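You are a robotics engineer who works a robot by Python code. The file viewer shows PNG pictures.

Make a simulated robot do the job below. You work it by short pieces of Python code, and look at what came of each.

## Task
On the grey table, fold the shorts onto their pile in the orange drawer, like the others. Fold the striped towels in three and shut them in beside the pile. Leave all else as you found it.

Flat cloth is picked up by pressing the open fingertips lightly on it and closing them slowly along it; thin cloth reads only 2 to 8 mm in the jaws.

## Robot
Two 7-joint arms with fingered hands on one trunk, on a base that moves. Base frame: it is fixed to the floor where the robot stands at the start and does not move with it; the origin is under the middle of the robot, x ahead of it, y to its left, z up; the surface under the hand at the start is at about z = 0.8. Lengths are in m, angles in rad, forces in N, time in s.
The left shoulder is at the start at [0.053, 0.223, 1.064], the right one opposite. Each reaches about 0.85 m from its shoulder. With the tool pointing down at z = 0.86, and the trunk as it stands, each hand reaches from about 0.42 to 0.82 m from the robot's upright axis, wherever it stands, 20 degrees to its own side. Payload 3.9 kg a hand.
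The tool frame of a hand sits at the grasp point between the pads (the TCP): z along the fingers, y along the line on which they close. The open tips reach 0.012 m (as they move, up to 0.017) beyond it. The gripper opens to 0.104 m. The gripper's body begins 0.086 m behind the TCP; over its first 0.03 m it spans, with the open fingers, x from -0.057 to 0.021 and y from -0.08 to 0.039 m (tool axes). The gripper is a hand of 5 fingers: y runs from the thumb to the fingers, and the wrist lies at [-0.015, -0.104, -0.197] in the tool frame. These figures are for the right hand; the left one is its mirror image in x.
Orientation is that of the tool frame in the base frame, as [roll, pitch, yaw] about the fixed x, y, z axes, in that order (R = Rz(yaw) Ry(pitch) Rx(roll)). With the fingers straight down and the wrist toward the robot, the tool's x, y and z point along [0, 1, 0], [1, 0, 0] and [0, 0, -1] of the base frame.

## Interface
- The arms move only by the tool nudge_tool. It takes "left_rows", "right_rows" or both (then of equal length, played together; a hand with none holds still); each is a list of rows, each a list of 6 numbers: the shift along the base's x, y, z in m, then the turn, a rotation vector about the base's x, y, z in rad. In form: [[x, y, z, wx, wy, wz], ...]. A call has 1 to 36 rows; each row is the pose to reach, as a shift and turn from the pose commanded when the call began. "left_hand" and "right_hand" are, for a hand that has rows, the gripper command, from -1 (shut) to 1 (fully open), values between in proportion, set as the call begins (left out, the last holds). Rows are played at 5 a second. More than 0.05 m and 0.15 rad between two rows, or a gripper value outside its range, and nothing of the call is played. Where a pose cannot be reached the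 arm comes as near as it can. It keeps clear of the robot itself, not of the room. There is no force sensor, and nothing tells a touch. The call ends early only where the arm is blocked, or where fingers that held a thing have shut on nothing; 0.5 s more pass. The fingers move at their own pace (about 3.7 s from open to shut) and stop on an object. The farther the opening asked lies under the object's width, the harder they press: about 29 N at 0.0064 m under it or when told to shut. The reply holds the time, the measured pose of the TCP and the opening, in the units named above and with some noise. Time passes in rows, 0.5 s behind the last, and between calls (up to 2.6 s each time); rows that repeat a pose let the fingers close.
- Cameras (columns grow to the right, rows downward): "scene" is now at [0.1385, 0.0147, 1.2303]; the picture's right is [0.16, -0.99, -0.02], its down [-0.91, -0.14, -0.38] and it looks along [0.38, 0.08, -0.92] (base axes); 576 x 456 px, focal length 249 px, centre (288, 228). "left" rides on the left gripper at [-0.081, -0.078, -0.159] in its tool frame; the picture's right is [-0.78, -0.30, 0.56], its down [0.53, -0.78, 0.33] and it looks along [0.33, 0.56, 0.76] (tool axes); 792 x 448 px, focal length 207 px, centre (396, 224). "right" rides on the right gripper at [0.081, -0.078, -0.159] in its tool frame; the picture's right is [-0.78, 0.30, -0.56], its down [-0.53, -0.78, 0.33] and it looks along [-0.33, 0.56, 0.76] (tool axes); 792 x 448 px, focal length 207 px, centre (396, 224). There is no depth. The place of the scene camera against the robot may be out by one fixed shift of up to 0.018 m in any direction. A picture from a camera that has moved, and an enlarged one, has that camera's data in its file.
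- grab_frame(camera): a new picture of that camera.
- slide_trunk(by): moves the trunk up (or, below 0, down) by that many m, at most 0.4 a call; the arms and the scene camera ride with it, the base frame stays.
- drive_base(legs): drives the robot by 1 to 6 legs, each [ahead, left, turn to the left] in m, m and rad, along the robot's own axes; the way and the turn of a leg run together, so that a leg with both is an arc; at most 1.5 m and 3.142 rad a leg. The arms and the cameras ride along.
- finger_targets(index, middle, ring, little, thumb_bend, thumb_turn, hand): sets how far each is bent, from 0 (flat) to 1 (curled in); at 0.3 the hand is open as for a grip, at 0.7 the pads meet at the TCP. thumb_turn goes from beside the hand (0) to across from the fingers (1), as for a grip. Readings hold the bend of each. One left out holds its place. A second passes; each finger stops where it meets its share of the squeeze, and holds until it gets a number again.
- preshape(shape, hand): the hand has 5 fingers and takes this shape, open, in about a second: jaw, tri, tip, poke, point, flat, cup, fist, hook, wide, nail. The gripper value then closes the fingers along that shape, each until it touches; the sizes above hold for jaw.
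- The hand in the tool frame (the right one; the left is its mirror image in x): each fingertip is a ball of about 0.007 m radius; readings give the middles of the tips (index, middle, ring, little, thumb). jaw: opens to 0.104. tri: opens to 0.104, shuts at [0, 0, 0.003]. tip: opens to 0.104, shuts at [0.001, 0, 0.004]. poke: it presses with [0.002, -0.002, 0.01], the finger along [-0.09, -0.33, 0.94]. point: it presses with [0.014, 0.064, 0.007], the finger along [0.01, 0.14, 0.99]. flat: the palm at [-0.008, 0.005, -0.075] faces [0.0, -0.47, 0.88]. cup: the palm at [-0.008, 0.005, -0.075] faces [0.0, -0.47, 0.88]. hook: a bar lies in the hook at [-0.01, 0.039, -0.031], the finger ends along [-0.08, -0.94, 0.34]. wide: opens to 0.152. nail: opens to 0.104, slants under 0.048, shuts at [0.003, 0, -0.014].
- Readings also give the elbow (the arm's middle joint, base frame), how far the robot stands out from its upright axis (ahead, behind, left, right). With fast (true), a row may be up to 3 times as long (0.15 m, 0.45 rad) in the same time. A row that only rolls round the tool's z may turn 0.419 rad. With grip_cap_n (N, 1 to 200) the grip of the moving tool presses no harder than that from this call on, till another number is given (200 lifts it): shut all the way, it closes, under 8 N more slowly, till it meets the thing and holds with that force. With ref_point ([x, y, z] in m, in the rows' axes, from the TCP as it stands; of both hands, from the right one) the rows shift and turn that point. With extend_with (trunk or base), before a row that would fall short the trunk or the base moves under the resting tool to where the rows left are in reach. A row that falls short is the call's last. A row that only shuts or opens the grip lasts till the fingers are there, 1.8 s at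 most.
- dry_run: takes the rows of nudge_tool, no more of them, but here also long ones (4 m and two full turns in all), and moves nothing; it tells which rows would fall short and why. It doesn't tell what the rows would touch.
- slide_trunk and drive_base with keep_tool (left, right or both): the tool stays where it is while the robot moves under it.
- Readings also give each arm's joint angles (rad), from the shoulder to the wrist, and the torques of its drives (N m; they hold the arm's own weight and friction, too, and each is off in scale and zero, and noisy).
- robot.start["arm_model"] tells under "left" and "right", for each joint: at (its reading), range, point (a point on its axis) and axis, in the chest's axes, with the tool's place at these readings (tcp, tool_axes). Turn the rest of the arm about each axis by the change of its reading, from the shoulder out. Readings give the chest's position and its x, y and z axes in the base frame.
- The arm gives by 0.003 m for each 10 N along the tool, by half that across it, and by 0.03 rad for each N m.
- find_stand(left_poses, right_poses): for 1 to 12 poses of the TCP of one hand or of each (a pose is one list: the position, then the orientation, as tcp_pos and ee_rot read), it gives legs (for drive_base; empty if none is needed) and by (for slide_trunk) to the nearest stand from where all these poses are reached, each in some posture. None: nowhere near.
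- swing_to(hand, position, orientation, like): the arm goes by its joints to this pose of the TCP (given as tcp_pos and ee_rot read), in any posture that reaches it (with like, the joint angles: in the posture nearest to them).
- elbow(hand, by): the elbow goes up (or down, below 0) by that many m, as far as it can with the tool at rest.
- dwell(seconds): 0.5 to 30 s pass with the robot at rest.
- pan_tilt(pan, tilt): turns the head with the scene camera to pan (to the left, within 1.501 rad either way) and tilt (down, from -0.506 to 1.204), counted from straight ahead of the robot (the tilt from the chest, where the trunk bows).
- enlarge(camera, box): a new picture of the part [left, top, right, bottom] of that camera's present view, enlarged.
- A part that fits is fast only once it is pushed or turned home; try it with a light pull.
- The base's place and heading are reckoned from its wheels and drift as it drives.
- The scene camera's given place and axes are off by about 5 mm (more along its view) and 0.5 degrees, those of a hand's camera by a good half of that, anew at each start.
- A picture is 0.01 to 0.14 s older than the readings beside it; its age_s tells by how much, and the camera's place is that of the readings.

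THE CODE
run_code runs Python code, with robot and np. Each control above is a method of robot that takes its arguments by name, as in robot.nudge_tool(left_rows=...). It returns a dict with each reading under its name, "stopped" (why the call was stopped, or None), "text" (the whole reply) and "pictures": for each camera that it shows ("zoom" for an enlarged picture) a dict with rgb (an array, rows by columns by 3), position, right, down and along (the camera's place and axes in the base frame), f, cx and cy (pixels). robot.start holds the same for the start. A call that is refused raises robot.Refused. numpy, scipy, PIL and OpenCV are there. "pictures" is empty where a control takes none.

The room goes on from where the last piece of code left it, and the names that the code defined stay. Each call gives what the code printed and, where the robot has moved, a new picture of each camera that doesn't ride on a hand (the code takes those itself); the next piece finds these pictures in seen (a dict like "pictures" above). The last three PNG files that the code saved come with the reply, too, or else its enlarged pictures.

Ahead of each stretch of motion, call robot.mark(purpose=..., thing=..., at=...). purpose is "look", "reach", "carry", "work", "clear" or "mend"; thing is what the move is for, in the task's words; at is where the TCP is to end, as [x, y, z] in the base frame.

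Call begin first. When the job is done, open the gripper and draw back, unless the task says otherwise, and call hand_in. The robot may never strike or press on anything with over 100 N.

Request:
begin()

```text
The code runs in /workdir/runs/start0.
time: 0.0
left_tcp_pos: [0.4156, 0.3722, 0.8536]
left_ee_rot: [-3.14, 0.002, 1.571]
left_grip_width: 0.1037
left_shape: jaw
left_bend: [0.3, 0.3, 0.3, 0.3, 0.3, 0.97]
left_fingertips: [[-0.0056, 0.0586, 0.0031], [0.0103, 0.0584, 0.0039], [0.0285, 0.059, 0.0004], [0.0425, 0.0575, -0.0189], [-0.0001, -0.0593, 0.0024]]
left_joint angles: [0.215, 0.958, 0.269, 2.265, 0.937, -1.611, 0.419]
left_joint torques: [6.47, 9.91, 5.21, 2.82, -0.45, 0.68, 0.04]
left_elbow: [0.084, 0.494, 0.882]
right_tcp_pos: [0.5617, 0.005, 0.8909]
right_ee_rot: [3.14, 0.0, 1.571]
right_grip_width: 0.1037
right_shape: jaw
right_bend: [0.3, 0.3, 0.3, 0.3, 0.3, 0.97]
right_fingertips: [[0.0062, 0.0582, 0.0027], [-0.0108, 0.0589, 0.0036], [-0.0283, 0.0596, 0.0003], [-0.0436, 0.057, -0.0184], [0.0005, -0.059, 0.0023]]
right_joint angles: [1.503, 0.258, -1.22, 1.658, 0.747, -1.676, 1.201]
right_joint torques: [16.42, 0.63, 6.54, 1.22, -0.74, 0.26, 0.03]
right_elbow: [0.368, -0.288, 1.002]
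trunk travel left (down, up): [-0.187, 0.204]
robot x, y, heading: [0.0003, 0.0014, 0.003]
stands out: [0.64, 0.42, 0.58, 0.35]
chest position: [0.0148, 0.0017, 1.0696]
chest axes: [[0.9886, -0.0002, -0.1504], [0.0, 1.0, -0.0016], [0.1504, 0.0016, 0.9886]]
head pan, tilt: [0.161, 1.026]
at 0 s; pictures: scene
```

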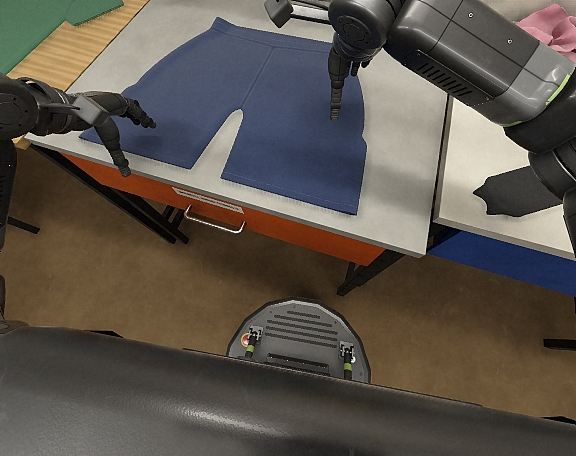

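```python
from PIL import Image
import json
print(robot.start.keys())
print(robot.start['arm_model'])
def save(p,name,scale=1):
    im=Image.fromarray(p['rgb'])
    if scale!=1: im=im.resize((int(im.width*scale),int(im.height*scale)),Image.LANCZOS)
    im.save(name)
for c in ['left','right','scene']:
    r=robot.grab_frame(camera=c)
    p=r['pictures'][c]
    print(c,{k:v for k,v in p.items() if k!='rgb'})
    save(p,c+'.png',2)
```

```text
dict_keys(['stopped', 'text', 'time', 'left_tcp_pos', 'left_ee_rot', 'left_grip_width', 'left_shape', 'left_bend', 'left_fingertips', 'left_joint angles', 'left_joint torques', 'left_elbow', 'right_tcp_pos', 'right_ee_rot', 'right_grip_width', 'right_shape', 'right_bend', 'right_fingertips', 'right_joint angles', 'right_joint torques', 'right_elbow', 'trunk travel left (down, up)', 'robot x, y, heading', 'stands out', 'chest position', 'chest axes', 'head pan, tilt', 'pictures', 'arm_model'])
{'left': {'at': [0.21485, 0.95853, 0.26843, 2.26491, 0.93724, -1.61094, 0.4187], 'range': [[-1.15192, 2.96706], [-0.40143, 2.56563], [-2.56563, 2.56563], [0.03491, 2.51327], [-2.86234, 2.86234], [-2.00713, 2.00713], [-3.00197, 3.00197]], 'point': [[0.0383, 0.1518, 0.0007], [0.0383, 0.2213, 0.0008], [0.0504, 0.3018, -0.0542], [0.0966, 0.4928, -0.1743], [0.1689, 0.4679, -0.1117], [0.2941, 0.3841, 0.0282], [0.3335, 0.3842, -0.0102]], 'axis': [[0.0002, -1.0, -0.0016], [0.9767, -0.0001, 0.2146], [-0.1231, -0.8193, 0.56], [0.4285, -0.5529, -0.7146], [-0.6092, 0.4073, -0.6804], [-0.284, -0.9132, -0.2923], [-0.7154, -0.0012, 0.6988]], 'slides': [False, False, False, False, False, False, False], 'tcp': [0.4271, 0.3694, -0.151], 'tool_axes': [[-0.0001, 1.0, 0.0016], [0.9886, -0.0001, 0.1508], [0.1508, 0.0016, -0.9886]]}, 'right': {'at': [1.5029, 0.25761,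 -1.21929, 1.65841, 0.74648, -1.67534, 1.20061], 'range': [[-1.15192, 2.96706], [-0.40143, 2.56563], [-2.56563, 2.56563], [0.03491, 2.51327], [-2.86234, 2.86234], [-2.00713, 2.00713], [-3.00197, 3.00197]], 'point': [[0.0384, -0.1553, 0.0002], [0.0384, -0.2248, 0.0001], [0.1333, -0.2498, -0.0063], [0.3598, -0.29, -0.0145], [0.3965, -0.2039, 0.0171], [0.4326, -0.0134, 0.0857], [0.4721, -0.0133, 0.0474]], 'axis': [[0.0002, -1.0, -0.0016], [-0.0664, 0.0016, -0.9978], [0.9649, -0.2545, -0.0646], [-0.0252, -0.3345, 0.9421], [0.1758, 0.9262, 0.3336], [0.6498, -0.3638, 0.6675], [0.7171, 0.0021, -0.697]], 'slides': [False, False, False, False, False, False, False], 'tcp': [0.5661, 0.0021, -0.0932], 'tool_axes': [[0.0, 1.0, 0.003], [0.9882, -0.0005, 0.1533], [0.1533, 0.003, -0.9882]]}}
left {'position': array([0.3373, 0.2925, 1.0136]), 'right': array([-0.296 , -0.777 , -0.5555]), 'down': array([-0.7767,  0.5343, -0.3334]), 'along': array([ 0.5559,  0.3328, -0.7618]), 'f': 207.2, 'cx': 396.0, 'cy': 224.0, 'age_s': 0.055}
right {'position': array([0.484 , 0.0873, 1.0491]), 'right': array([ 0.2944, -0.7761,  0.5576]), 'down': array([-0.7761, -0.5346, -0.3344]), 'along': array([ 0.5576, -0.3344, -0.7598]), 'f': 207.2, 'cx': 396.0, 'cy': 224.0, 'age_s': 0.039}
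scene {'position': array([0.1385, 0.0147, 1.2303]), 'right': array([ 0.1586, -0.9871, -0.0225]), 'down': array([-0.9127, -0.1379, -0.3846]), 'along': array([ 0.3766,  0.0816, -0.9228]), 'f': 249.4, 'cx': 288.0, 'cy': 228.0, 'age_s': 0.046}
at 0 s; pictures: left.png, right.png, scene.png
```

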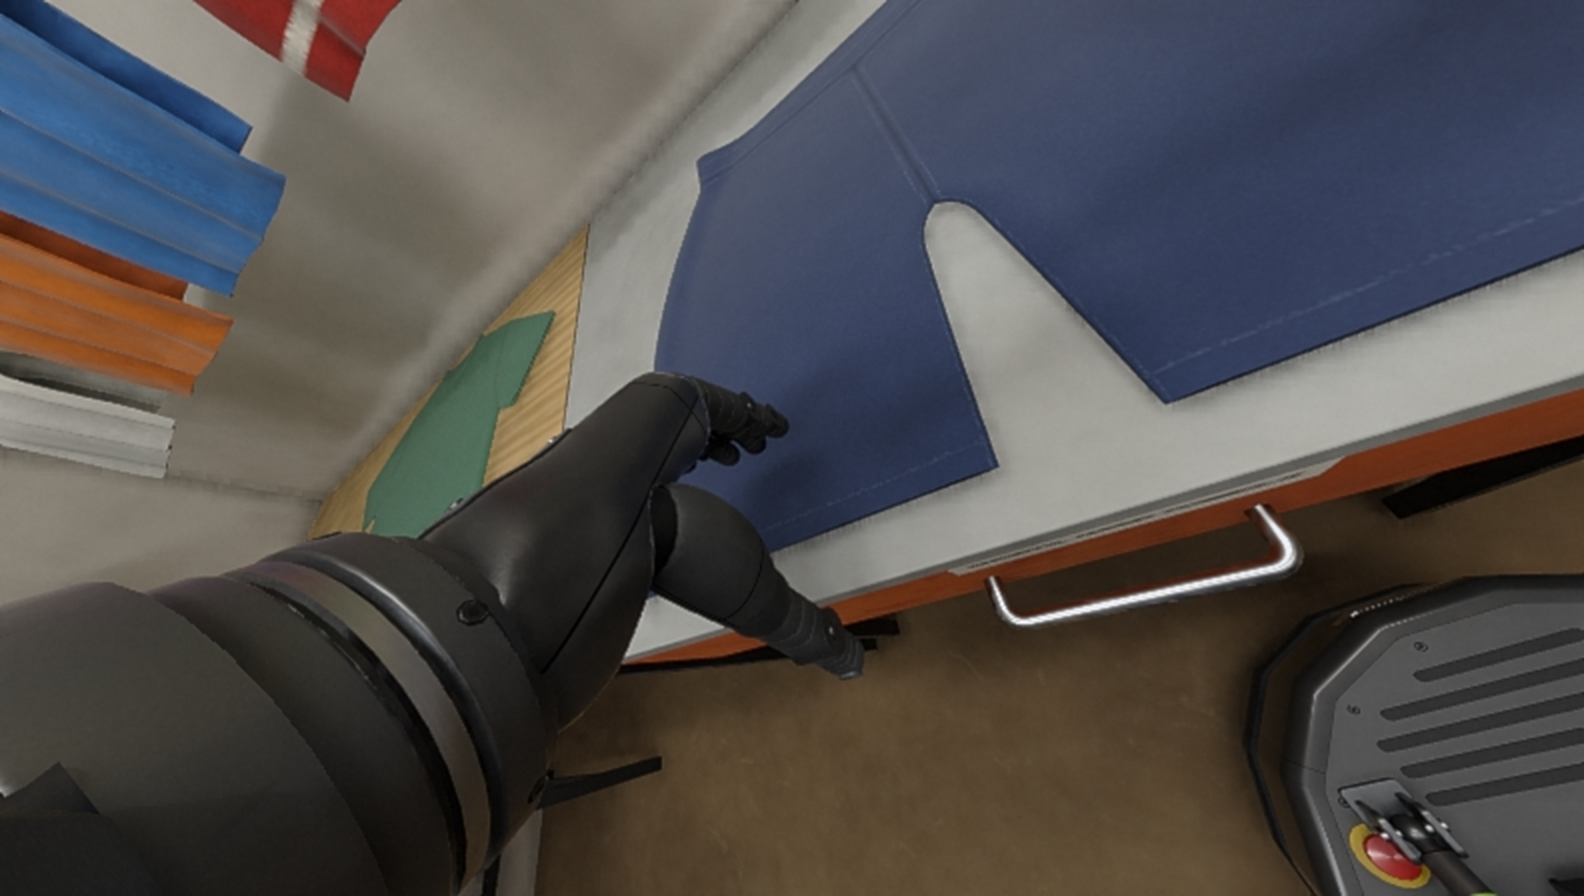

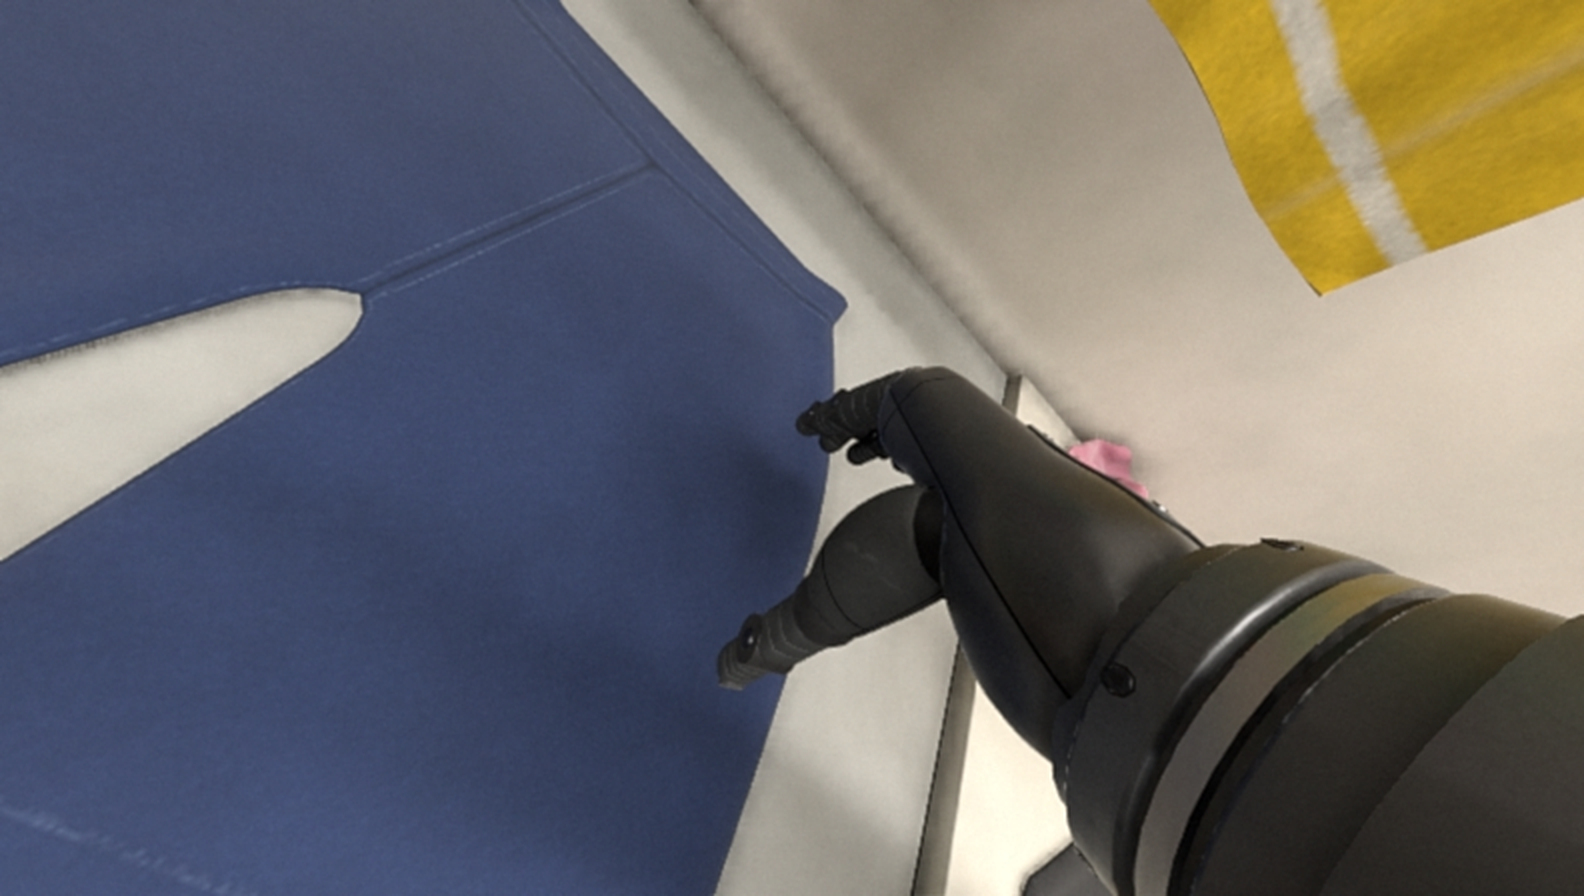

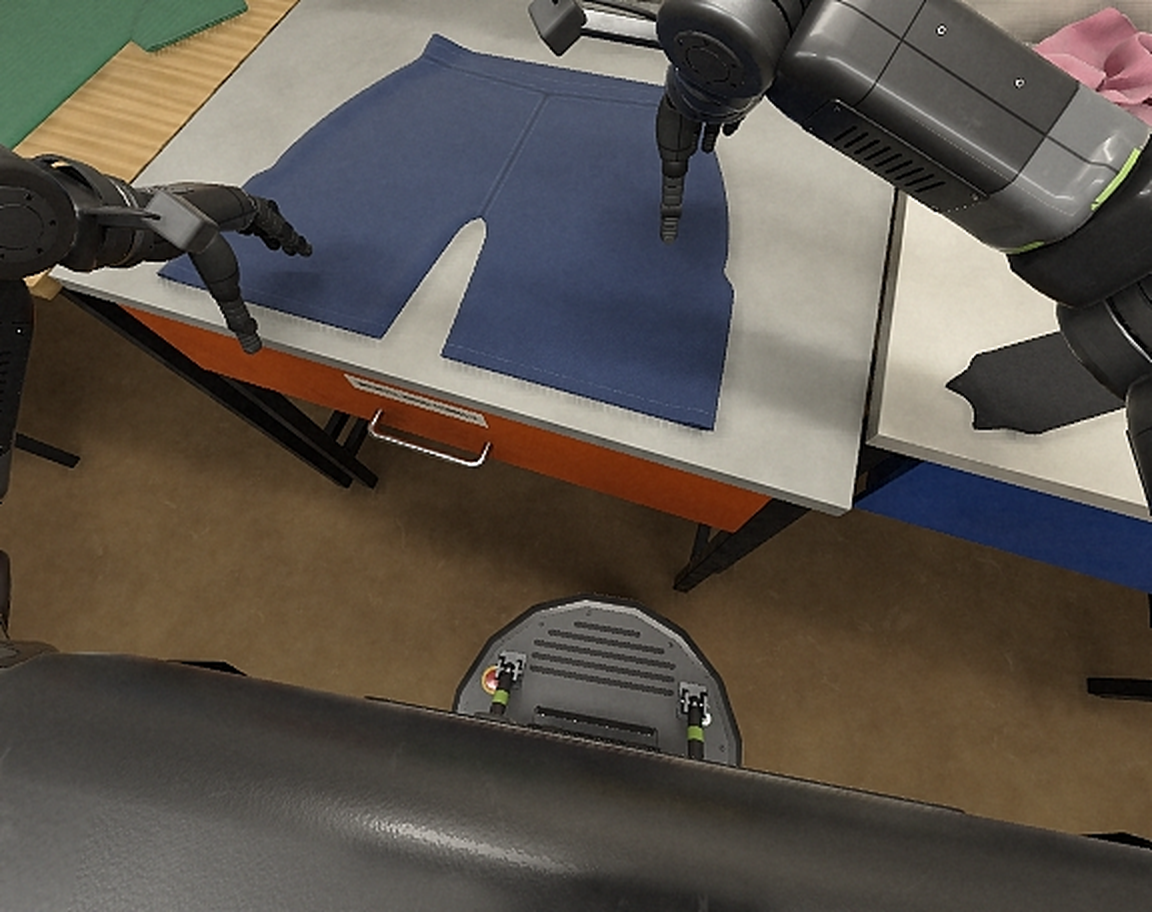

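```python
r=robot.enlarge(camera='scene',box=[160,175,260,245]); save(r['pictures']['zoom'],'z1.png')
r=robot.enlarge(camera='left',box=[0,0,260,260]); save(r['pictures']['zoom'],'z2.png')
r=robot.enlarge(camera='left',box=[460,200,700,330]); save(r['pictures']['zoom'],'z3.png')
print({k:v for k,v in r['pictures']['zoom'].items() if k!='rgb'}, r['pictures']['zoom']['rgb'].shape)
```

```text
{'position': array([0.3373, 0.2925, 1.0136]), 'right': array([-0.296 , -0.777 , -0.5555]), 'down': array([-0.7767,  0.5343, -0.3334]), 'along': array([ 0.5559,  0.3328, -0.7618]), 'f': 683.6, 'cx': -211.2, 'cy': 88.7, 'age_s': 0.055} (448, 792, 3)
at 0 s; pictures: z1.png, z2.png, z3.png
```

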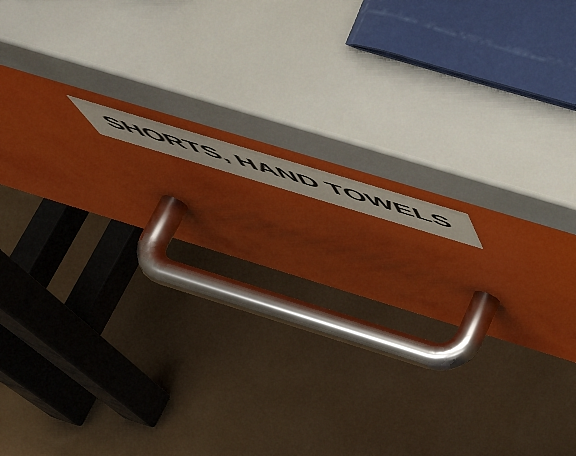

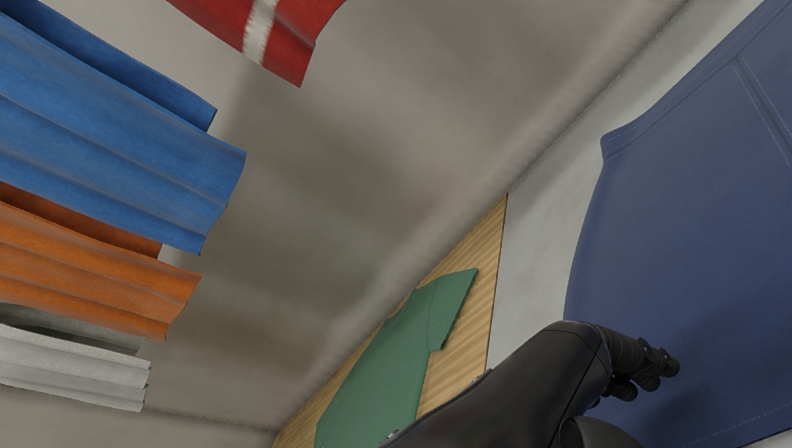

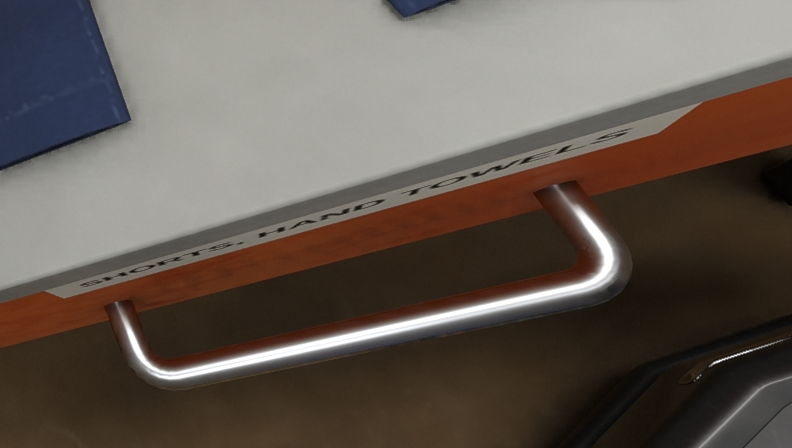

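```python
robot.mark(purpose="look",thing="striped towels",at=[0.5617,0.005,0.8909])
r=robot.pan_tilt(pan=0.161,tilt=0.0)
p=r['pictures']['scene']; print({k:v for k,v in p.items() if k!='rgb'})
P_up=p
save(p,'s.png',2)
```

```text
Traceback (most recent call last):
  File "code3", line 4, in <module>
    p=r['pictures']['scene']; print({k:v for k,v in p.items() if k!='rgb'})
      ~~~~~~~~~~~~~^^^^^^^^^
KeyError: 'scene'
at 2 s; pictures: scene
```

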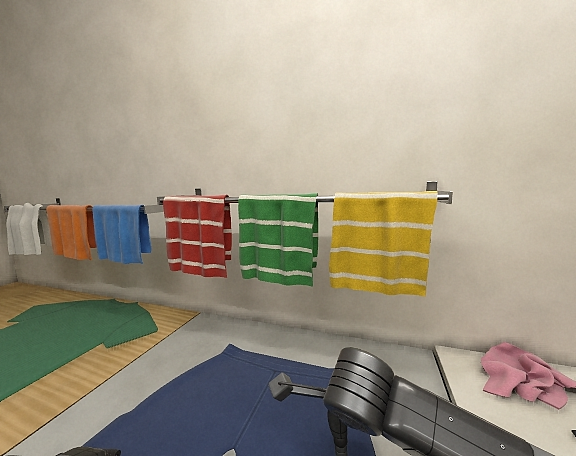

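```python
P_up=seen['scene']; print({k:v for k,v in P_up.items() if k!='rgb'})
r=robot.enlarge(camera='scene',box=[145,170,325,300]); Z1=r['pictures']['zoom']; save(Z1,'z1.png',1.6)
r=robot.enlarge(camera='scene',box=[300,165,470,305]); Z2=r['pictures']['zoom']; save(Z2,'z2.png',1.6)
save(P_up,'s.png',2)
for Z in (Z1,Z2): print({k:v for k,v in Z.items() if k!='rgb'}, Z['rgb'].shape)
```

```text
{'position': array([0.1863, 0.02  , 1.3316]), 'right': array([ 0.1586, -0.9871, -0.0225]), 'down': array([-0.1517, -0.0018, -0.9884]), 'along': array([ 0.9756,  0.1602, -0.1501]), 'f': 249.4, 'cx': 288.0, 'cy': 228.0, 'age_s': 0.052}
{'position': array([0.1863, 0.02  , 1.3316]), 'right': array([ 0.1586, -0.9871, -0.0225]), 'down': array([-0.1517, -0.0018, -0.9884]), 'along': array([ 0.9756,  0.1602, -0.1501]), 'f': 798.0, 'cx': 457.6, 'cy': 205.6, 'age_s': 0.052} (456, 576, 3)
{'position': array([0.1863, 0.02  , 1.3316]), 'right': array([ 0.1586, -0.9871, -0.0225]), 'down': array([-0.1517, -0.0018, -0.9884]), 'along': array([ 0.9756,  0.1602, -0.1501]), 'f': 812.2, 'cx': -27.9, 'cy': 205.2, 'age_s': 0.052} (456, 576, 3)
at 2 s; pictures: z1.png, z2.png, s.png
```

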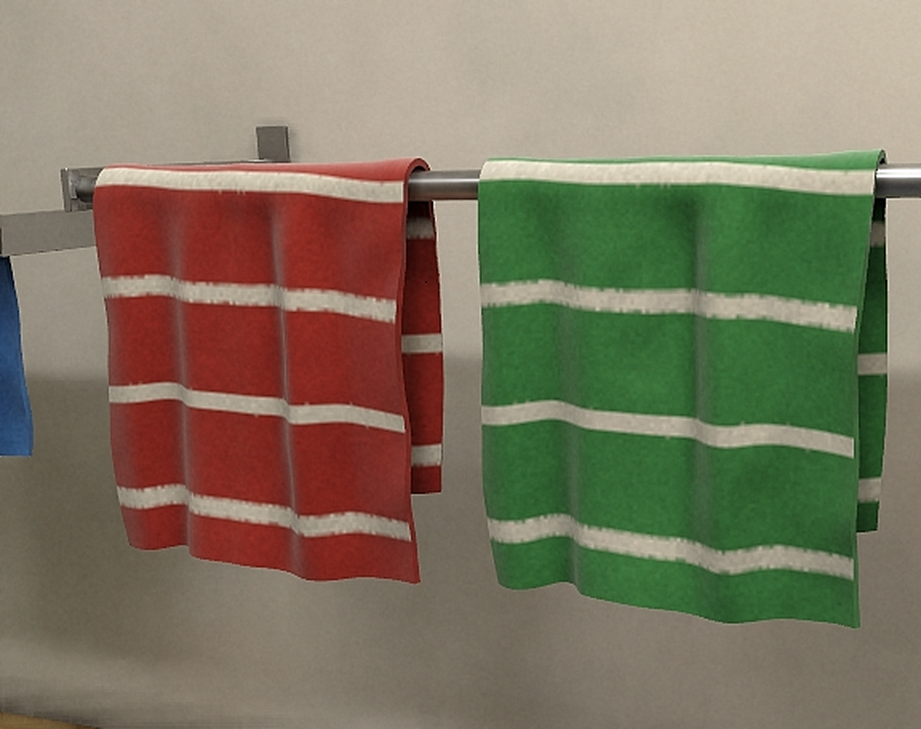

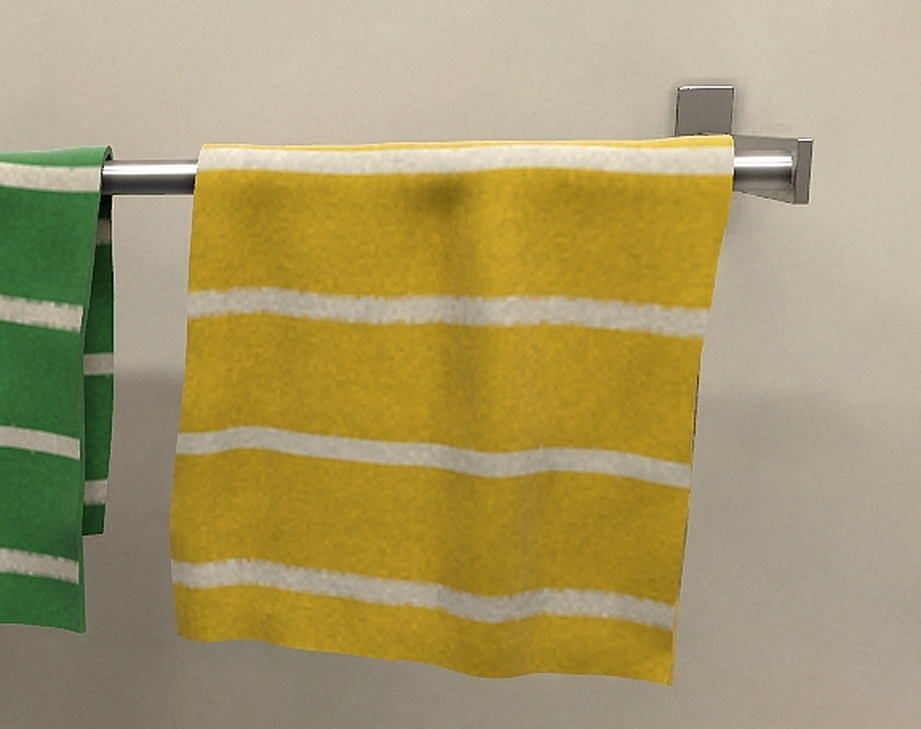

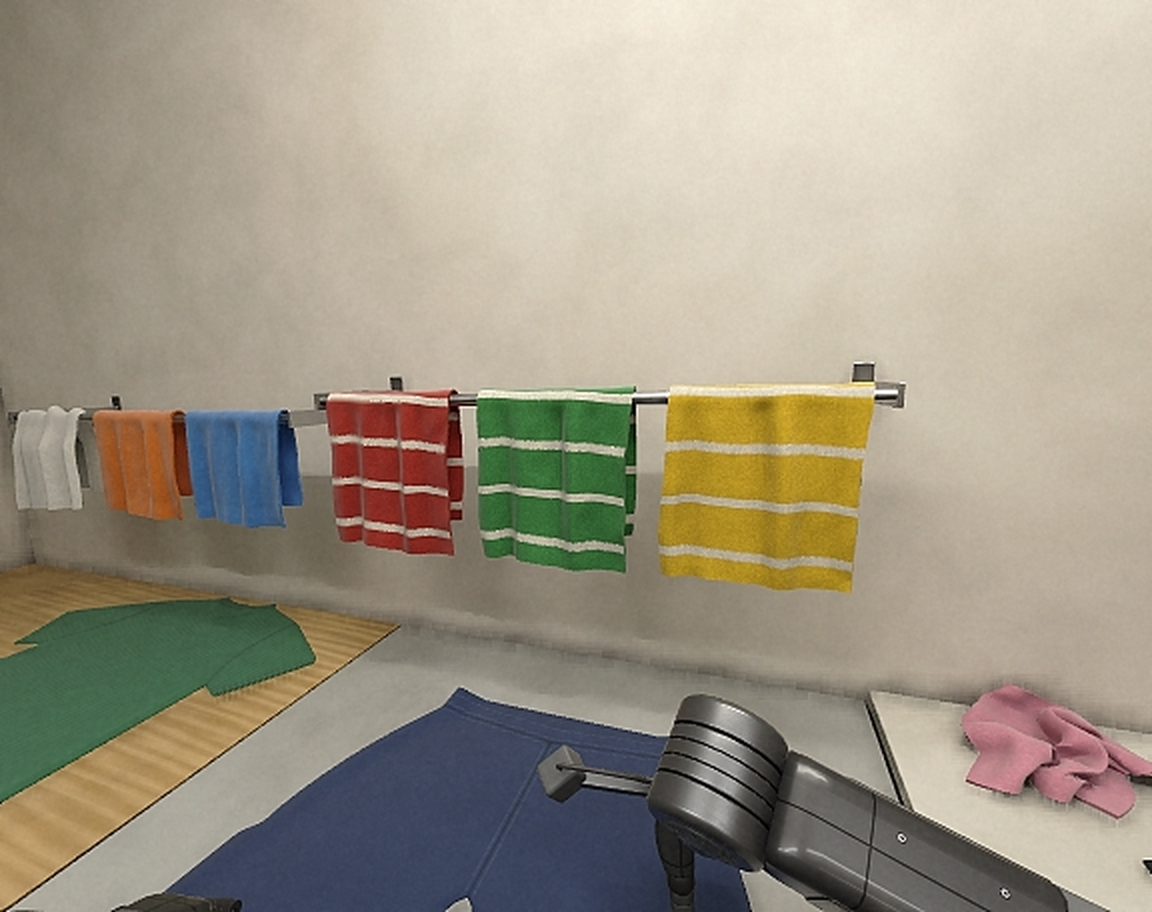

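```python
S0=robot.start['pictures']['scene']
L0=robot.grab_frame(camera='left')['pictures']['left']
R0=robot.grab_frame(camera='right')['pictures']['right']
def ray(p,u,v):
    d=np.array(p['along'])+(u-p['cx'])/p['f']*np.array(p['right'])+(v-p['cy'])/p['f']*np.array(p['down'])
    return np.array(p['position']),d/np.linalg.norm(d)
def onplane(p,u,v,val,ax=2):
    o,d=ray(p,u,v); return o+d*(val-o[ax])/d[ax]
def tri(*obs):
    A=np.zeros((3,3));b=np.zeros(3);rs=[]
    for p,u,v in obs:
        o,d=ray(p,u,v);M=np.eye(3)-np.outer(d,d);A+=M;b+=M@o;rs.append((o,M))
    x=np.linalg.solve(A,b)
    return x.round(4),[round(float(np.linalg.norm(M@(x-o))),4) for o,M in rs]
def proj(p,X):
    d=np.array(X)-np.array(p['position']);z=d@np.array(p['along'])
    return np.array([p['cx']+p['f']*(d@np.array(p['right']))/z,p['cy']+p['f']*(d@np.array(p['down']))/z])
np.set_printoptions(precision=4,suppress=True,linewidth=150)
h=lambda p,u,v:(p,u/2,v/2)
print('crotch',tri(h(S0,482,217),h(L0,940,203),h(R0,362,296)))
print('waist seam',tri(h(S0,546,96),h(L0,856,68),h(R0,652,165),h(P_up,551,742)))
print('L leg inner',tri(h(S0,382,338),h(L0,998,466)))
print('R leg inner',tri(h(S0,441,355),h(L0,1169,404)))
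print('waist L',tri(h(S0,435,34),h(L0,697,160),h(P_up,460,687)))
print('handle L root',tri(h(S0,379,411),h(L0,992,580)))
print('handle R root',tri(h(S0,488,444),h(L0,1260,508)))
print('yellow BL',tri(h(P_up,661,575),h(R0,1319,295)))
print('red BR',tri(h(P_up,454,555),h(L0,349,101)))
print('table back left',tri(h(P_up,401,625),h(L0,589,224)))
print('table back right',tri(h(P_up,866,698),h(R0,1008,376)))
for n,(u,v) in dict(FR=(851,510),FL=(52,270),hemL=(158,274),hemR=(714,430),hipR=(733,290),notchR=(724,268),hipL=(243,184),waistL=(435,34),inL=(382,338),inR=(441,355),crotch=(482,217),seam=(546,96)).items():
    print(n,onplane(S0,u/2,v/2,0.80))
print('waistR',onplane(R0,847/2,303/2,0.80))
```

```text
crotch (array([0.5946, 0.217 , 0.8004]), [0.0075, 0.003, 0.0058])
waist seam (array([0.8362, 0.1808, 0.7947]), [0.0033, 0.003, 0.0102, 0.0089])
L leg inner (array([0.4216, 0.2843, 0.7859]), [0.0033, 0.0033])
R leg inner (array([0.4071, 0.2128, 0.7904]), [0.003, 0.003])
waist L (array([0.9539, 0.3657, 0.7973]), [0.0032, 0.0019, 0.002])
handle L root (array([0.3915, 0.3295, 0.662 ]), [0.0037, 0.0037])
handle R root (array([0.3663, 0.177 , 0.6645]), [0.0029, 0.0029])
yellow BL (array([ 0.6288, -0.0067,  1.1011]), [0.0533, 0.0533])
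red BR (array([0.8682, 0.4313, 1.0538]), [0.1003, 0.1003])
table back left (array([1.2158, 0.6223, 0.7677]), [0.0031, 0.0031])
table back right (array([ 1.0378, -0.3355,  0.7804]), [0.0007, 0.0007])
FR [ 0.2994 -0.1957  0.8   ]
FL [0.4518 0.6809 0.8   ]
hemL [0.4635 0.5552 0.8   ]
hemR [ 0.3601 -0.0725  0.8   ]
hipR [ 0.5304 -0.0836  0.8   ]
notchR [ 0.5596 -0.0727  0.8   ]
hipL [0.6122 0.5176 0.8   ]
waistL [0.9422 0.3622 0.8   ]
inL [0.416  0.2751 0.8   ]
inR [0.4045 0.2079 0.8   ]
crotch [0.598  0.2103 0.8   ]
seam [0.824  0.1754 0.8   ]
waistR [ 0.8636 -0.0225  0.8   ]
at 2 s; pictures: none, as the robot has not moved
```

```python
from scipy.spatial.transform import Rotation as Rot
from scipy.optimize import least_squares
import cv2
def tipsW(r,hand):
    R=Rot.from_euler('xyz',r[hand+'_ee_rot']).as_matrix()
    return np.array(r[hand+'_tcp_pos'])+np.array(r[hand+'_fingertips'])@R.T
def draw(p,pts,name,scale=2,crop=None):
    im=cv2.resize(p['rgb'],None,fx=scale,fy=scale,interpolation=cv2.INTER_CUBIC).copy()
    for X in pts:
        q=proj(p,X)*scale
        cv2.circle(im,(int(round(q[0])),int(round(q[1]))),3,(255,0,0),-1)
    if crop: im=im[crop[1]*scale:crop[3]*scale,crop[0]*scale:crop[2]*scale]
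    Image.fromarray(im).save(name)
T=list(tipsW(robot.start,'left'))+list(tipsW(robot.start,'right'))
draw(S0,T,'a.png',5,[70,0,390,250])
draw(L0,T,'b.png',4,[330,80,680,350])
```

```text
at 2 s; pictures: a.png, b.png
```

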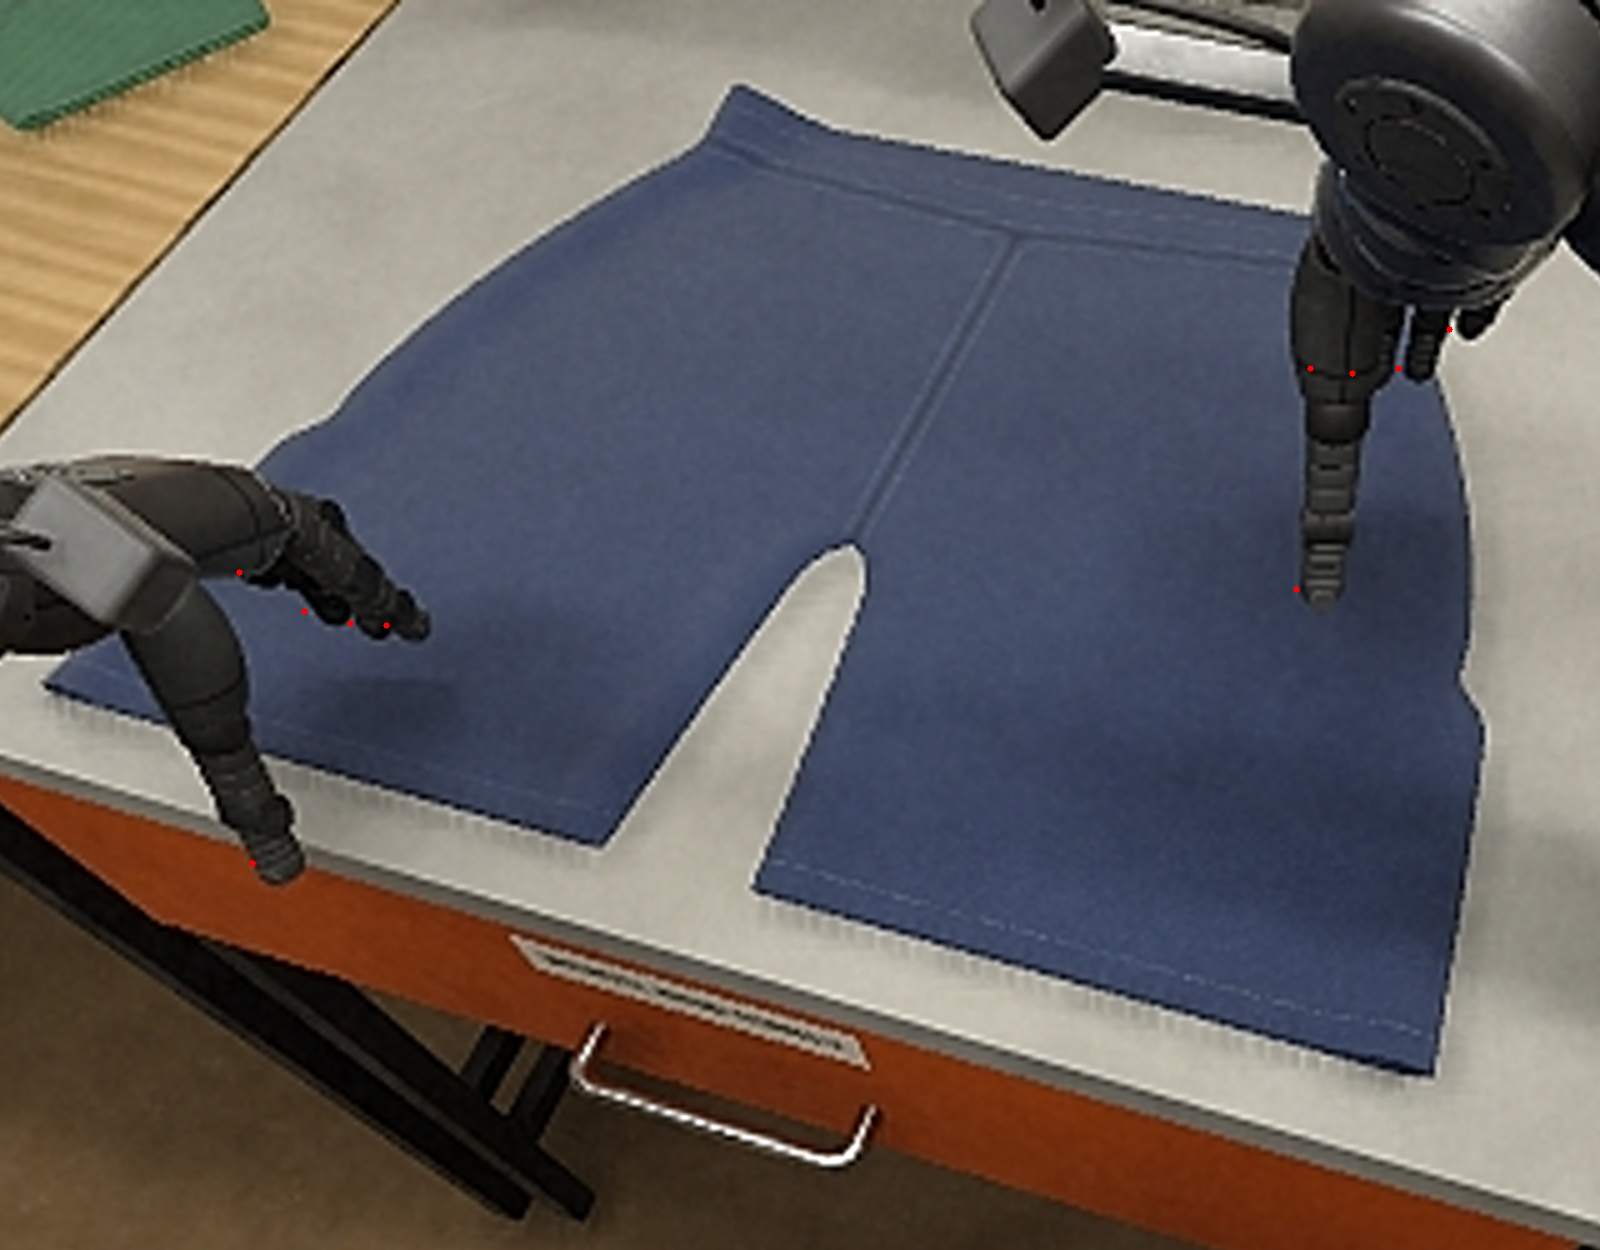

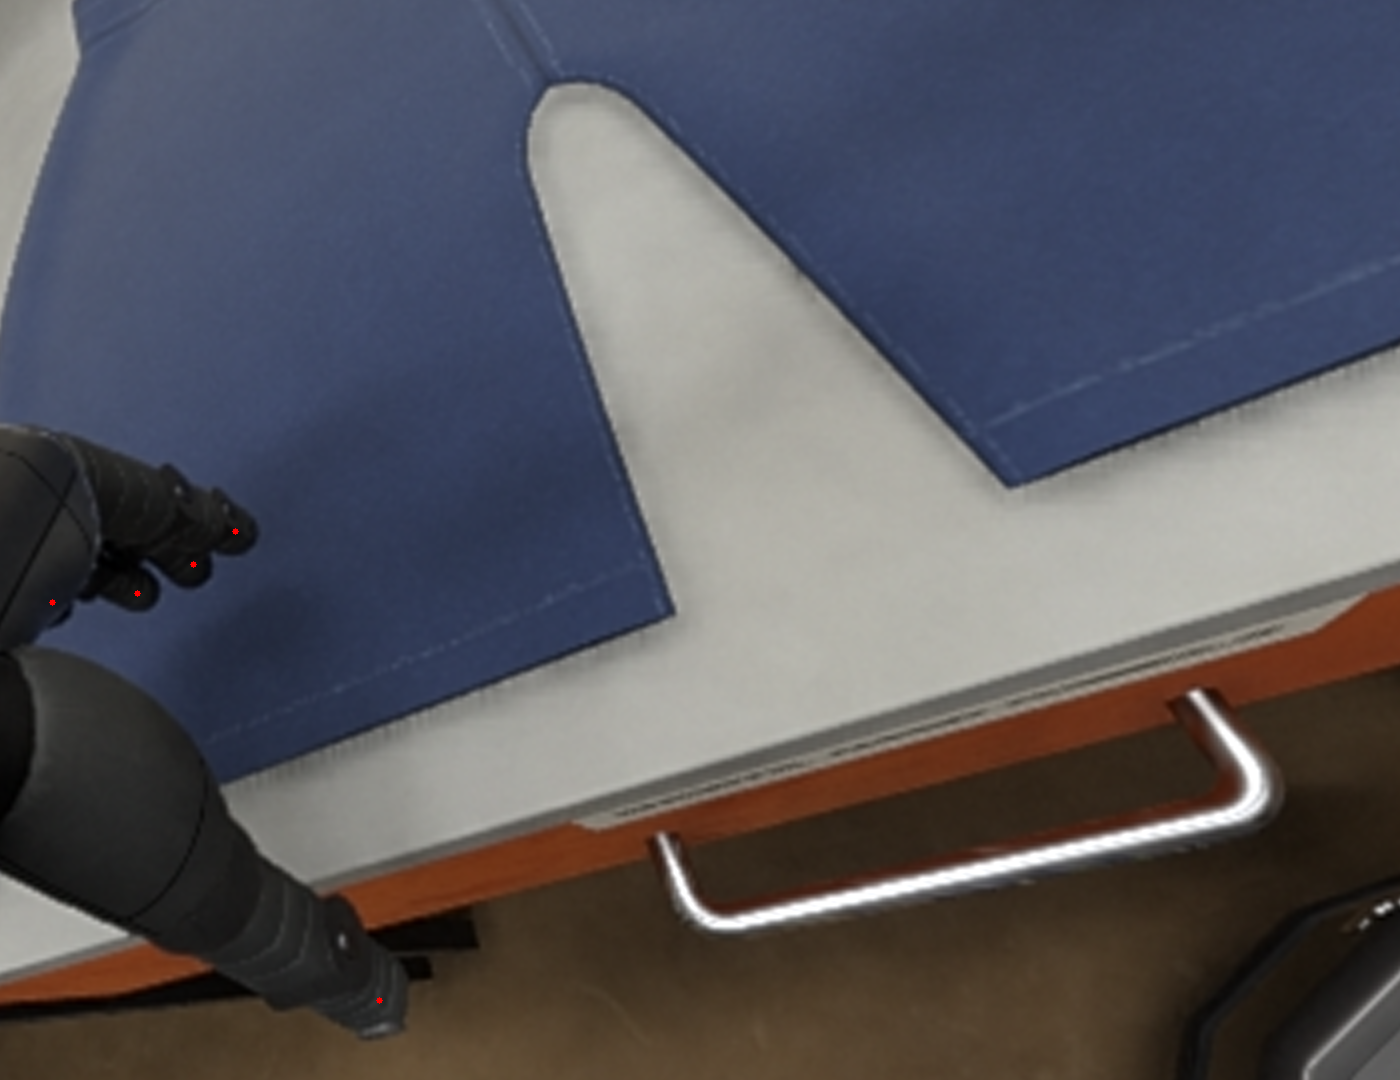

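```python
a=lambda u,v:(70+u/5,v/5)
b=lambda u,v:(330+u/4,80+v/4)
c=lambda u,v:(u/2,v/2)
TL=tipsW(robot.start,'left');TR=tipsW(robot.start,'right')
known=[(TL[4],a(277,862)),(TL[0],a(412,622)),(TL[1],a(376,622)),(TR[4],a(1320,590)),(TR[2],a(1420,366)),(TR[3],a(1472,322))]
cams={'S':S0,'L':L0,'R':R0,'U':P_up}
pts={'crotch':{'S':a(852,543),'L':b(550,83),'R':c(362,296)},
'seam':{'S':a(1015,237),'L':c(856,68),'R':c(652,165),'U':c(551,742)},
'inL':{'S':a(602,848),'L':b(676,613)},
'inR':{'S':a(752,888),'L':b(1010,490)},
'waistL':{'S':a(737,84),'L':c(697,160),'U':c(460,687)},
'hL':{'S':a(602,1026),'L':b(661,836)},
'hR':{'S':a(873,1108),'L':b(1190,693)},
'cL':{'S':a(580,1082),'L':b(705,922)},
'cR':{'S':a(843,1158),'L':b(1258,803)},
'lab1':{'S':a(511,934),'L':b(572,824)},
'lab2':{'S':a(869,1069),'L':b(1322,630)},
'BL':{'U':c(401,625),'L':c(589,224)},
'BR':{'U':c(866,698),'R':c(1008,376)}}
def adj(p,x):
    M=np.array([p['right'],p['down'],p['along']]).T
    M2=M@Rot.from_rotvec(x[3:6]).as_matrix()
    q=dict(p);q['position']=np.array(p['position'])+M@x[:3]+(x[6:9] if len(x)>6 else 0);q['right'],q['down'],q['along']=M2.T
    return q
names=list(pts)
X0=np.array([tri(*[(cams[k],*uv) for k,uv in pts[n].items()])[0] for n in names])
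def mk(x): return {'S':adj(S0,x[:9]),'U':adj(P_up,x[:9]),'L':adj(L0,x[9:15]),'R':adj(R0,x[15:21])}
def res(x):
    C=mk(x);r=[]
    for X,uv in known: r+=list((proj(C['S'],X)-uv)/0.6)
    r+=list((proj(C['L'],TL[0])-b(235,531))/0.8)+list((proj(C['L'],TL[4])-b(379,1000))/1.5)
    for i,n in enumerate(names):
        for k,uv in pts[n].items(): r+=list((proj(C[k],x[21+3*i:24+3*i])-uv)/0.7)
    r+=list(x[:3]/0.004)+list(x[3:6]/0.006)+list(x[6:9]/0.009)+list(x[9:12]/0.002)+list(x[12:15]/0.004)+list(x[15:18]/0.002)+list(x[18:21]/0.004)
    zs=[x[21+3*names.index(n)+2] for n in ['crotch','seam','inL','inR','waistL']]
    r+=list((np.array(zs)-np.mean(zs))/0.002)
    return np.array(r)
s=least_squares(res,np.r_[np.zeros(21),X0.ravel()])
print(s.cost,s.x[:21]);CAL=s.x[:21].copy()
W={n:s.x[21+3*i:24+3*i] for i,n in enumerate(names)}
for n in W:print(n,W[n])
Sc=adj(S0,CAL[:9])
e1=onplane(Sc,*a(0,752),0.785);e2=onplane(Sc,*a(1600,1219),0.785);print(e1,e2,np.arctan2(e1[0]-e2[0],e1[1]-e2[1]))
print(onplane(Sc,851/2,510/2,0.785))
```

```text
14.742599690756066 [-0.0014 -0.0001 -0.0059 -0.002  -0.0017  0.0017  0.0002  0.0074 -0.0042 -0.0002 -0.0003 -0.0002 -0.0022  0.001  -0.0037  0.001   0.0001  0.0015
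 -0.0036  0.0012  0.0023]
crotch [0.5949 0.221  0.8004]
seam [0.8249 0.1843 0.7993]
inL [0.4131 0.2859 0.8   ]
inR [0.4022 0.2182 0.7997]
waistL [0.9357 0.3672 0.8032]
hL [0.3884 0.33   0.672 ]
hR [0.3649 0.1816 0.6724]
cL [0.3581 0.3324 0.6692]
cR [0.3349 0.19   0.6745]
lab1 [0.3892 0.3409 0.7542]
lab2 [0.3619 0.1718 0.7273]
BL [1.1791 0.6137 0.778 ]
BR [ 1.0006 -0.3122  0.796 ]
[0.4336 0.5869 0.785 ] [ 0.3141 -0.1305  0.785 ] 0.1650472422460522
[ 0.3019 -0.1942  0.785 ]
at 2 s; pictures: none, as the robot has not moved
```

```python
AM=robot.start['arm_model']
def fk(hand,q,full=False):
    m=AM[hand];R=np.eye(3);t=np.zeros(3);P=[];A=[]
    for i in range(7):
        ax=np.array(m['axis'][i]);ax=ax/np.linalg.norm(ax);p=np.array(m['point'][i])
        P.append(R@p+t);A.append(R@ax)
        Ri=Rot.from_rotvec(ax*(q[i]-m['at'][i])).as_matrix()
        t=t+R@(p-Ri@p);R=R@Ri
    pos=R@np.array(m['tcp'])+t;Rt=R@np.array(m['tool_axes']).T
    return (pos,Rt,np.array(P),np.array(A)) if full else (pos,Rt)
CH_P=np.array([0.0145,0.0,1.0696]);CH_R=Rot.from_euler('y',0.151).as_matrix()
def ik(hand,pos,R,q0=None,chp=None,chR=None,it=80):
    chp=CH_P if chp is None else chp;chR=CH_R if chR is None else chR
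    p=chR.T@(np.array(pos)-chp);Rd=chR.T@R
    rg=np.array(AM[hand]['range']);lo=rg[:,0]+0.04;hi=rg[:,1]-0.04
    q=np.array(AM[hand]['at'] if q0 is None else q0,float)
    for _ in range(it):
        x,Rt,P,A=fk(hand,q,True)
        e=np.r_[p-x,0.3*Rot.from_matrix(Rd@Rt.T).as_rotvec()]
        if np.linalg.norm(e)<3e-4:break
        J=np.vstack([np.cross(A,x-P).T,0.3*A.T])
        free=np.ones(7)
        for k in range(3):
            Jf=J*free;dq=Jf.T@np.linalg.solve(Jf@Jf.T+4e-4*np.eye(6),e)
            bad=((q<=lo+1e-6)&(dq<0))|((q>=hi-1e-6)&(dq>0))
            if not bad.any():break
            free[bad]=0
        dq*=min(1,0.3/max(1e-9,abs(dq).max()));q=np.clip(q+dq,lo,hi)
    return q,float(np.linalg.norm(e))
RD=np.array([[0,1,0],[1,0,0],[0,0,-1.]]).T
def ori(yaw=0,tilt=0,roll=0):
    # tilt>0: fingers point forward (along the tool's y); roll about that forward axis
    return Rot.from_euler('z',yaw).as_matrix()@Rot.from_euler('x',roll).as_matrix()@Rot.from_euler('y',-tilt).as_matrix()@RD
print(ori(0,1.2))
for th in (0.9,1.05,1.2,1.35):
  for y in (0.015,-0.1):
    print(th,y,[(x,round(ik('right',[x,y,0.672],ori(0,th))[1],3)) for x in (0.25,0.3,0.35,0.4,0.5,0.6,0.65,0.7)])
print('down, z=.8')
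for yaw in (0,0.5,1.0,1.57,-0.5):
  for y in (0.3,0.1,0,-0.15,-0.3):
    ok=[x for x in np.arange(0.2,0.95,0.025) if ik('right',[x,y,0.805],ori(yaw,0))[1]<0.002]
    print(yaw,y,(round(min(ok),3),round(max(ok),3),len(ok)) if ok else None)
```

```text
[[ 0.      0.3624  0.932 ]
 [ 1.      0.      0.    ]
 [ 0.      0.932  -0.3624]]
0.9 0.015 [(0.25, 0.0), (0.3, 0.0), (0.35, 0.0), (0.4, 0.0), (0.5, 0.0), (0.6, 0.0), (0.65, 0.0), (0.7, 0.0)]
0.9 -0.1 [(0.25, 0.0), (0.3, 0.0), (0.35, 0.0), (0.4, 0.0), (0.5, 0.0), (0.6, 0.0), (0.65, 0.0), (0.7, 0.0)]
1.05 0.015 [(0.25, 0.0), (0.3, 0.0), (0.35, 0.0), (0.4, 0.0), (0.5, 0.0), (0.6, 0.0), (0.65, 0.0), (0.7, 0.0)]
1.05 -0.1 [(0.25, 0.0), (0.3, 0.0), (0.35, 0.0), (0.4, 0.0), (0.5, 0.0), (0.6, 0.0), (0.65, 0.0), (0.7, 0.0)]
1.2 0.015 [(0.25, 0.0), (0.3, 0.0), (0.35, 0.0), (0.4, 0.0), (0.5, 0.0), (0.6, 0.0), (0.65, 0.0), (0.7, 0.005)]
1.2 -0.1 [(0.25, 0.0), (0.3, 0.0), (0.35, 0.0), (0.4, 0.0), (0.5, 0.0), (0.6, 0.0), (0.65, 0.0), (0.7, 0.0)]
1.35 0.015 [(0.25, 0.0), (0.3, 0.0), (0.35, 0.0), (0.4, 0.0), (0.5, 0.0), (0.6, 0.0), (0.65, 0.001), (0.7, 0.031)]
1.35 -0.1 [(0.25, 0.0), (0.3, 0.0), (0.35, 0.0), (0.4, 0.0), (0.5, 0.0), (0.6, 0.0), (0.65, 0.0), (0.7, 0.002)]
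down, z=.8
0 0.3 None
0 0.1 (np.float64(0.225), np.float64(0.7), 20)
0 0 (np.float64(0.275), np.float64(0.75), 20)
0 -0.15 (np.float64(0.4), np.float64(0.775), 16)
0 -0.3 (np.float64(0.375), np.float64(0.775), 17)
0.5 0.3 None
0.5 0.1 (np.float64(0.2), np.float64(0.7), 21)
0.5 0 (np.float64(0.325), np.float64(0.725), 17)
0.5 -0.15 (np.float64(0.375), np.float64(0.75), 16)
0.5 -0.3 (np.float64(0.35), np.float64(0.75), 17)
1.0 0.3 (np.float64(0.325), np.float64(0.45), 6)
1.0 0.1 (np.float64(0.2), np.float64(0.675), 20)
1.0 0 (np.float64(0.3), np.float64(0.7), 17)
1.0 -0.15 (np.float64(0.35), np.float64(0.725), 16)
1.0 -0.3 (np.float64(0.275), np.float64(0.7), 18)
1.57 0.3 (np.float64(0.225), np.float64(0.425), 9)
1.57 0.1 (np.float64(0.2), np.float64(0.625), 18)
1.57 0 (np.float64(0.25), np.float64(0.65), 17)
1.57 -0.15 (np.float64(0.275), np.float64(0.65), 16)
1.57 -0.3 (np.float64(0.2), np.float64(0.625), 18)
-0.5 0.3 None
-0.5 0.1 (np.float64(0.275), np.float64(0.65), 16)
-0.5 0 (np.float64(0.275), np.float64(0.725), 19)
-0.5 -0.15 (np.float64(0.375), np.float64(0.75), 16)
-0.5 -0.3 (np.float64(0.4), np.float64(0.775), 16)
at 2 s; pictures: none, as the robot has not moved
```

```python
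robot.mark(purpose="look",thing="floor beside the grey table",at=[0.5617,0.005,0.8909])
r=robot.pan_tilt(pan=1.45,tilt=0.6)
print(r['text'])
```

```text
time: 3.5
left_tcp_pos: [0.4157, 0.3724, 0.8538]
left_ee_rot: [-3.14, 0.003, 1.571]
left_grip_width: 0.1037
left_shape: jaw
left_bend: [0.3, 0.3, 0.3, 0.3, 0.3, 0.97]
left_fingertips: [[-0.0056, 0.0586, 0.0031], [0.0103, 0.0584, 0.0039], [0.0285, 0.059, 0.0004], [0.0425, 0.0575, -0.0189], [-0.0001, -0.0593, 0.0024]]
left_joint angles: [0.216, 0.96, 0.269, 2.264, 0.939, -1.611, 0.419]
left_joint torques: [6.39, 9.76, 5.34, 2.84, -0.45, 0.69, 0.05]
left_elbow: [0.084, 0.494, 0.882]
right_tcp_pos: [0.5618, 0.0048, 0.8907]
right_ee_rot: [3.142, 0.002, 1.571]
right_grip_width: 0.1037
right_shape: jaw
right_bend: [0.3, 0.3, 0.3, 0.3, 0.3, 0.97]
right_fingertips: [[0.0062, 0.0582, 0.0027], [-0.0108, 0.0589, 0.0036], [-0.0283, 0.0596, 0.0003], [-0.0436, 0.057, -0.0184], [0.0005, -0.059, 0.0023]]
right_joint angles: [1.503, 0.258, -1.22, 1.656, 0.747, -1.676, 1.199]
right_joint torques: [16.5, 0.27, 6.81, 1.03, -0.7, 0.28, 0.03]
right_elbow: [0.368, -0.288, 1.002]
trunk travel left (down, up): [-0.187, 0.204]
robot x, y, heading: [0.0003, 0.0014, 0.003]
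stands out: [0.64, 0.42, 0.58, 0.35]
chest position: [0.0147, 0.0018, 1.0696]
chest axes: [[0.9886, -0.0003, -0.1504], [0.0, 1.0, -0.0017], [0.1504, 0.0017, 0.9886]]
head pan, tilt: [1.449, 0.6]
at 4 s; pictures: scene
```

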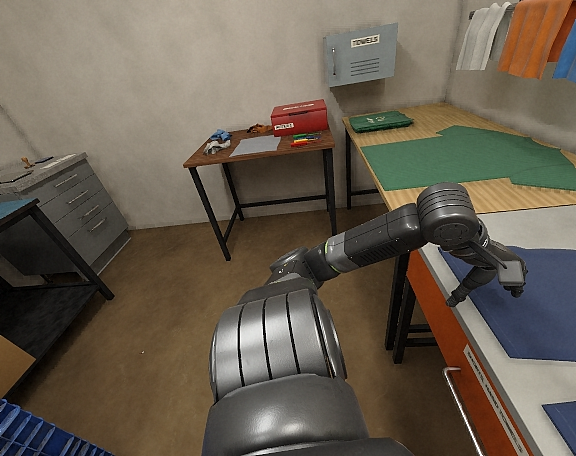

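```python
P_left=seen['scene']
print({k:v for k,v in P_left.items() if k!='rgb'})
for z in (0,0.3,0.6,0.8):
    print(z,[onplane(P_left,u,v,z)[:2] for u,v in [(110,452),(3,400),(35,360),(110,298)]])
r=robot.enlarge(camera='scene',box=[0,300,197,456]); save(r['pictures']['zoom'],'z1.png',1.6)
r=robot.enlarge(camera='scene',box=[170,70,430,200]); save(r['pictures']['zoom'],'z2.png',1.6)
```

```text
{'position': array([0.08  , 0.1074, 1.2796]), 'right': array([ 0.9812, -0.1222, -0.1491]), 'down': array([-0.1922, -0.5627, -0.804 ]), 'along': array([ 0.0144,  0.8176, -0.5756]), 'f': 249.4, 'cx': 288.0, 'cy': 228.0, 'age_s': 0.037}
0 [array([-0.8422,  0.5364]), array([-1.5725,  0.8663]), array([-1.5501,  1.0766]), array([-1.2825,  1.4828])]
0.3 [array([-0.626 ,  0.4358]), array([-1.1851,  0.6884]), array([-1.1679,  0.8494]), array([-0.963 ,  1.1604])]
0.6 [array([-0.4098,  0.3353]), array([-0.7977,  0.5105]), array([-0.7858,  0.6222]), array([-0.6436,  0.8379])]
0.8 [array([-0.2656,  0.2682]), array([-0.5394,  0.3918]), array([-0.531 ,  0.4707]), array([-0.4307,  0.6229])]
at 4 s; pictures: z1.png, z2.png
```

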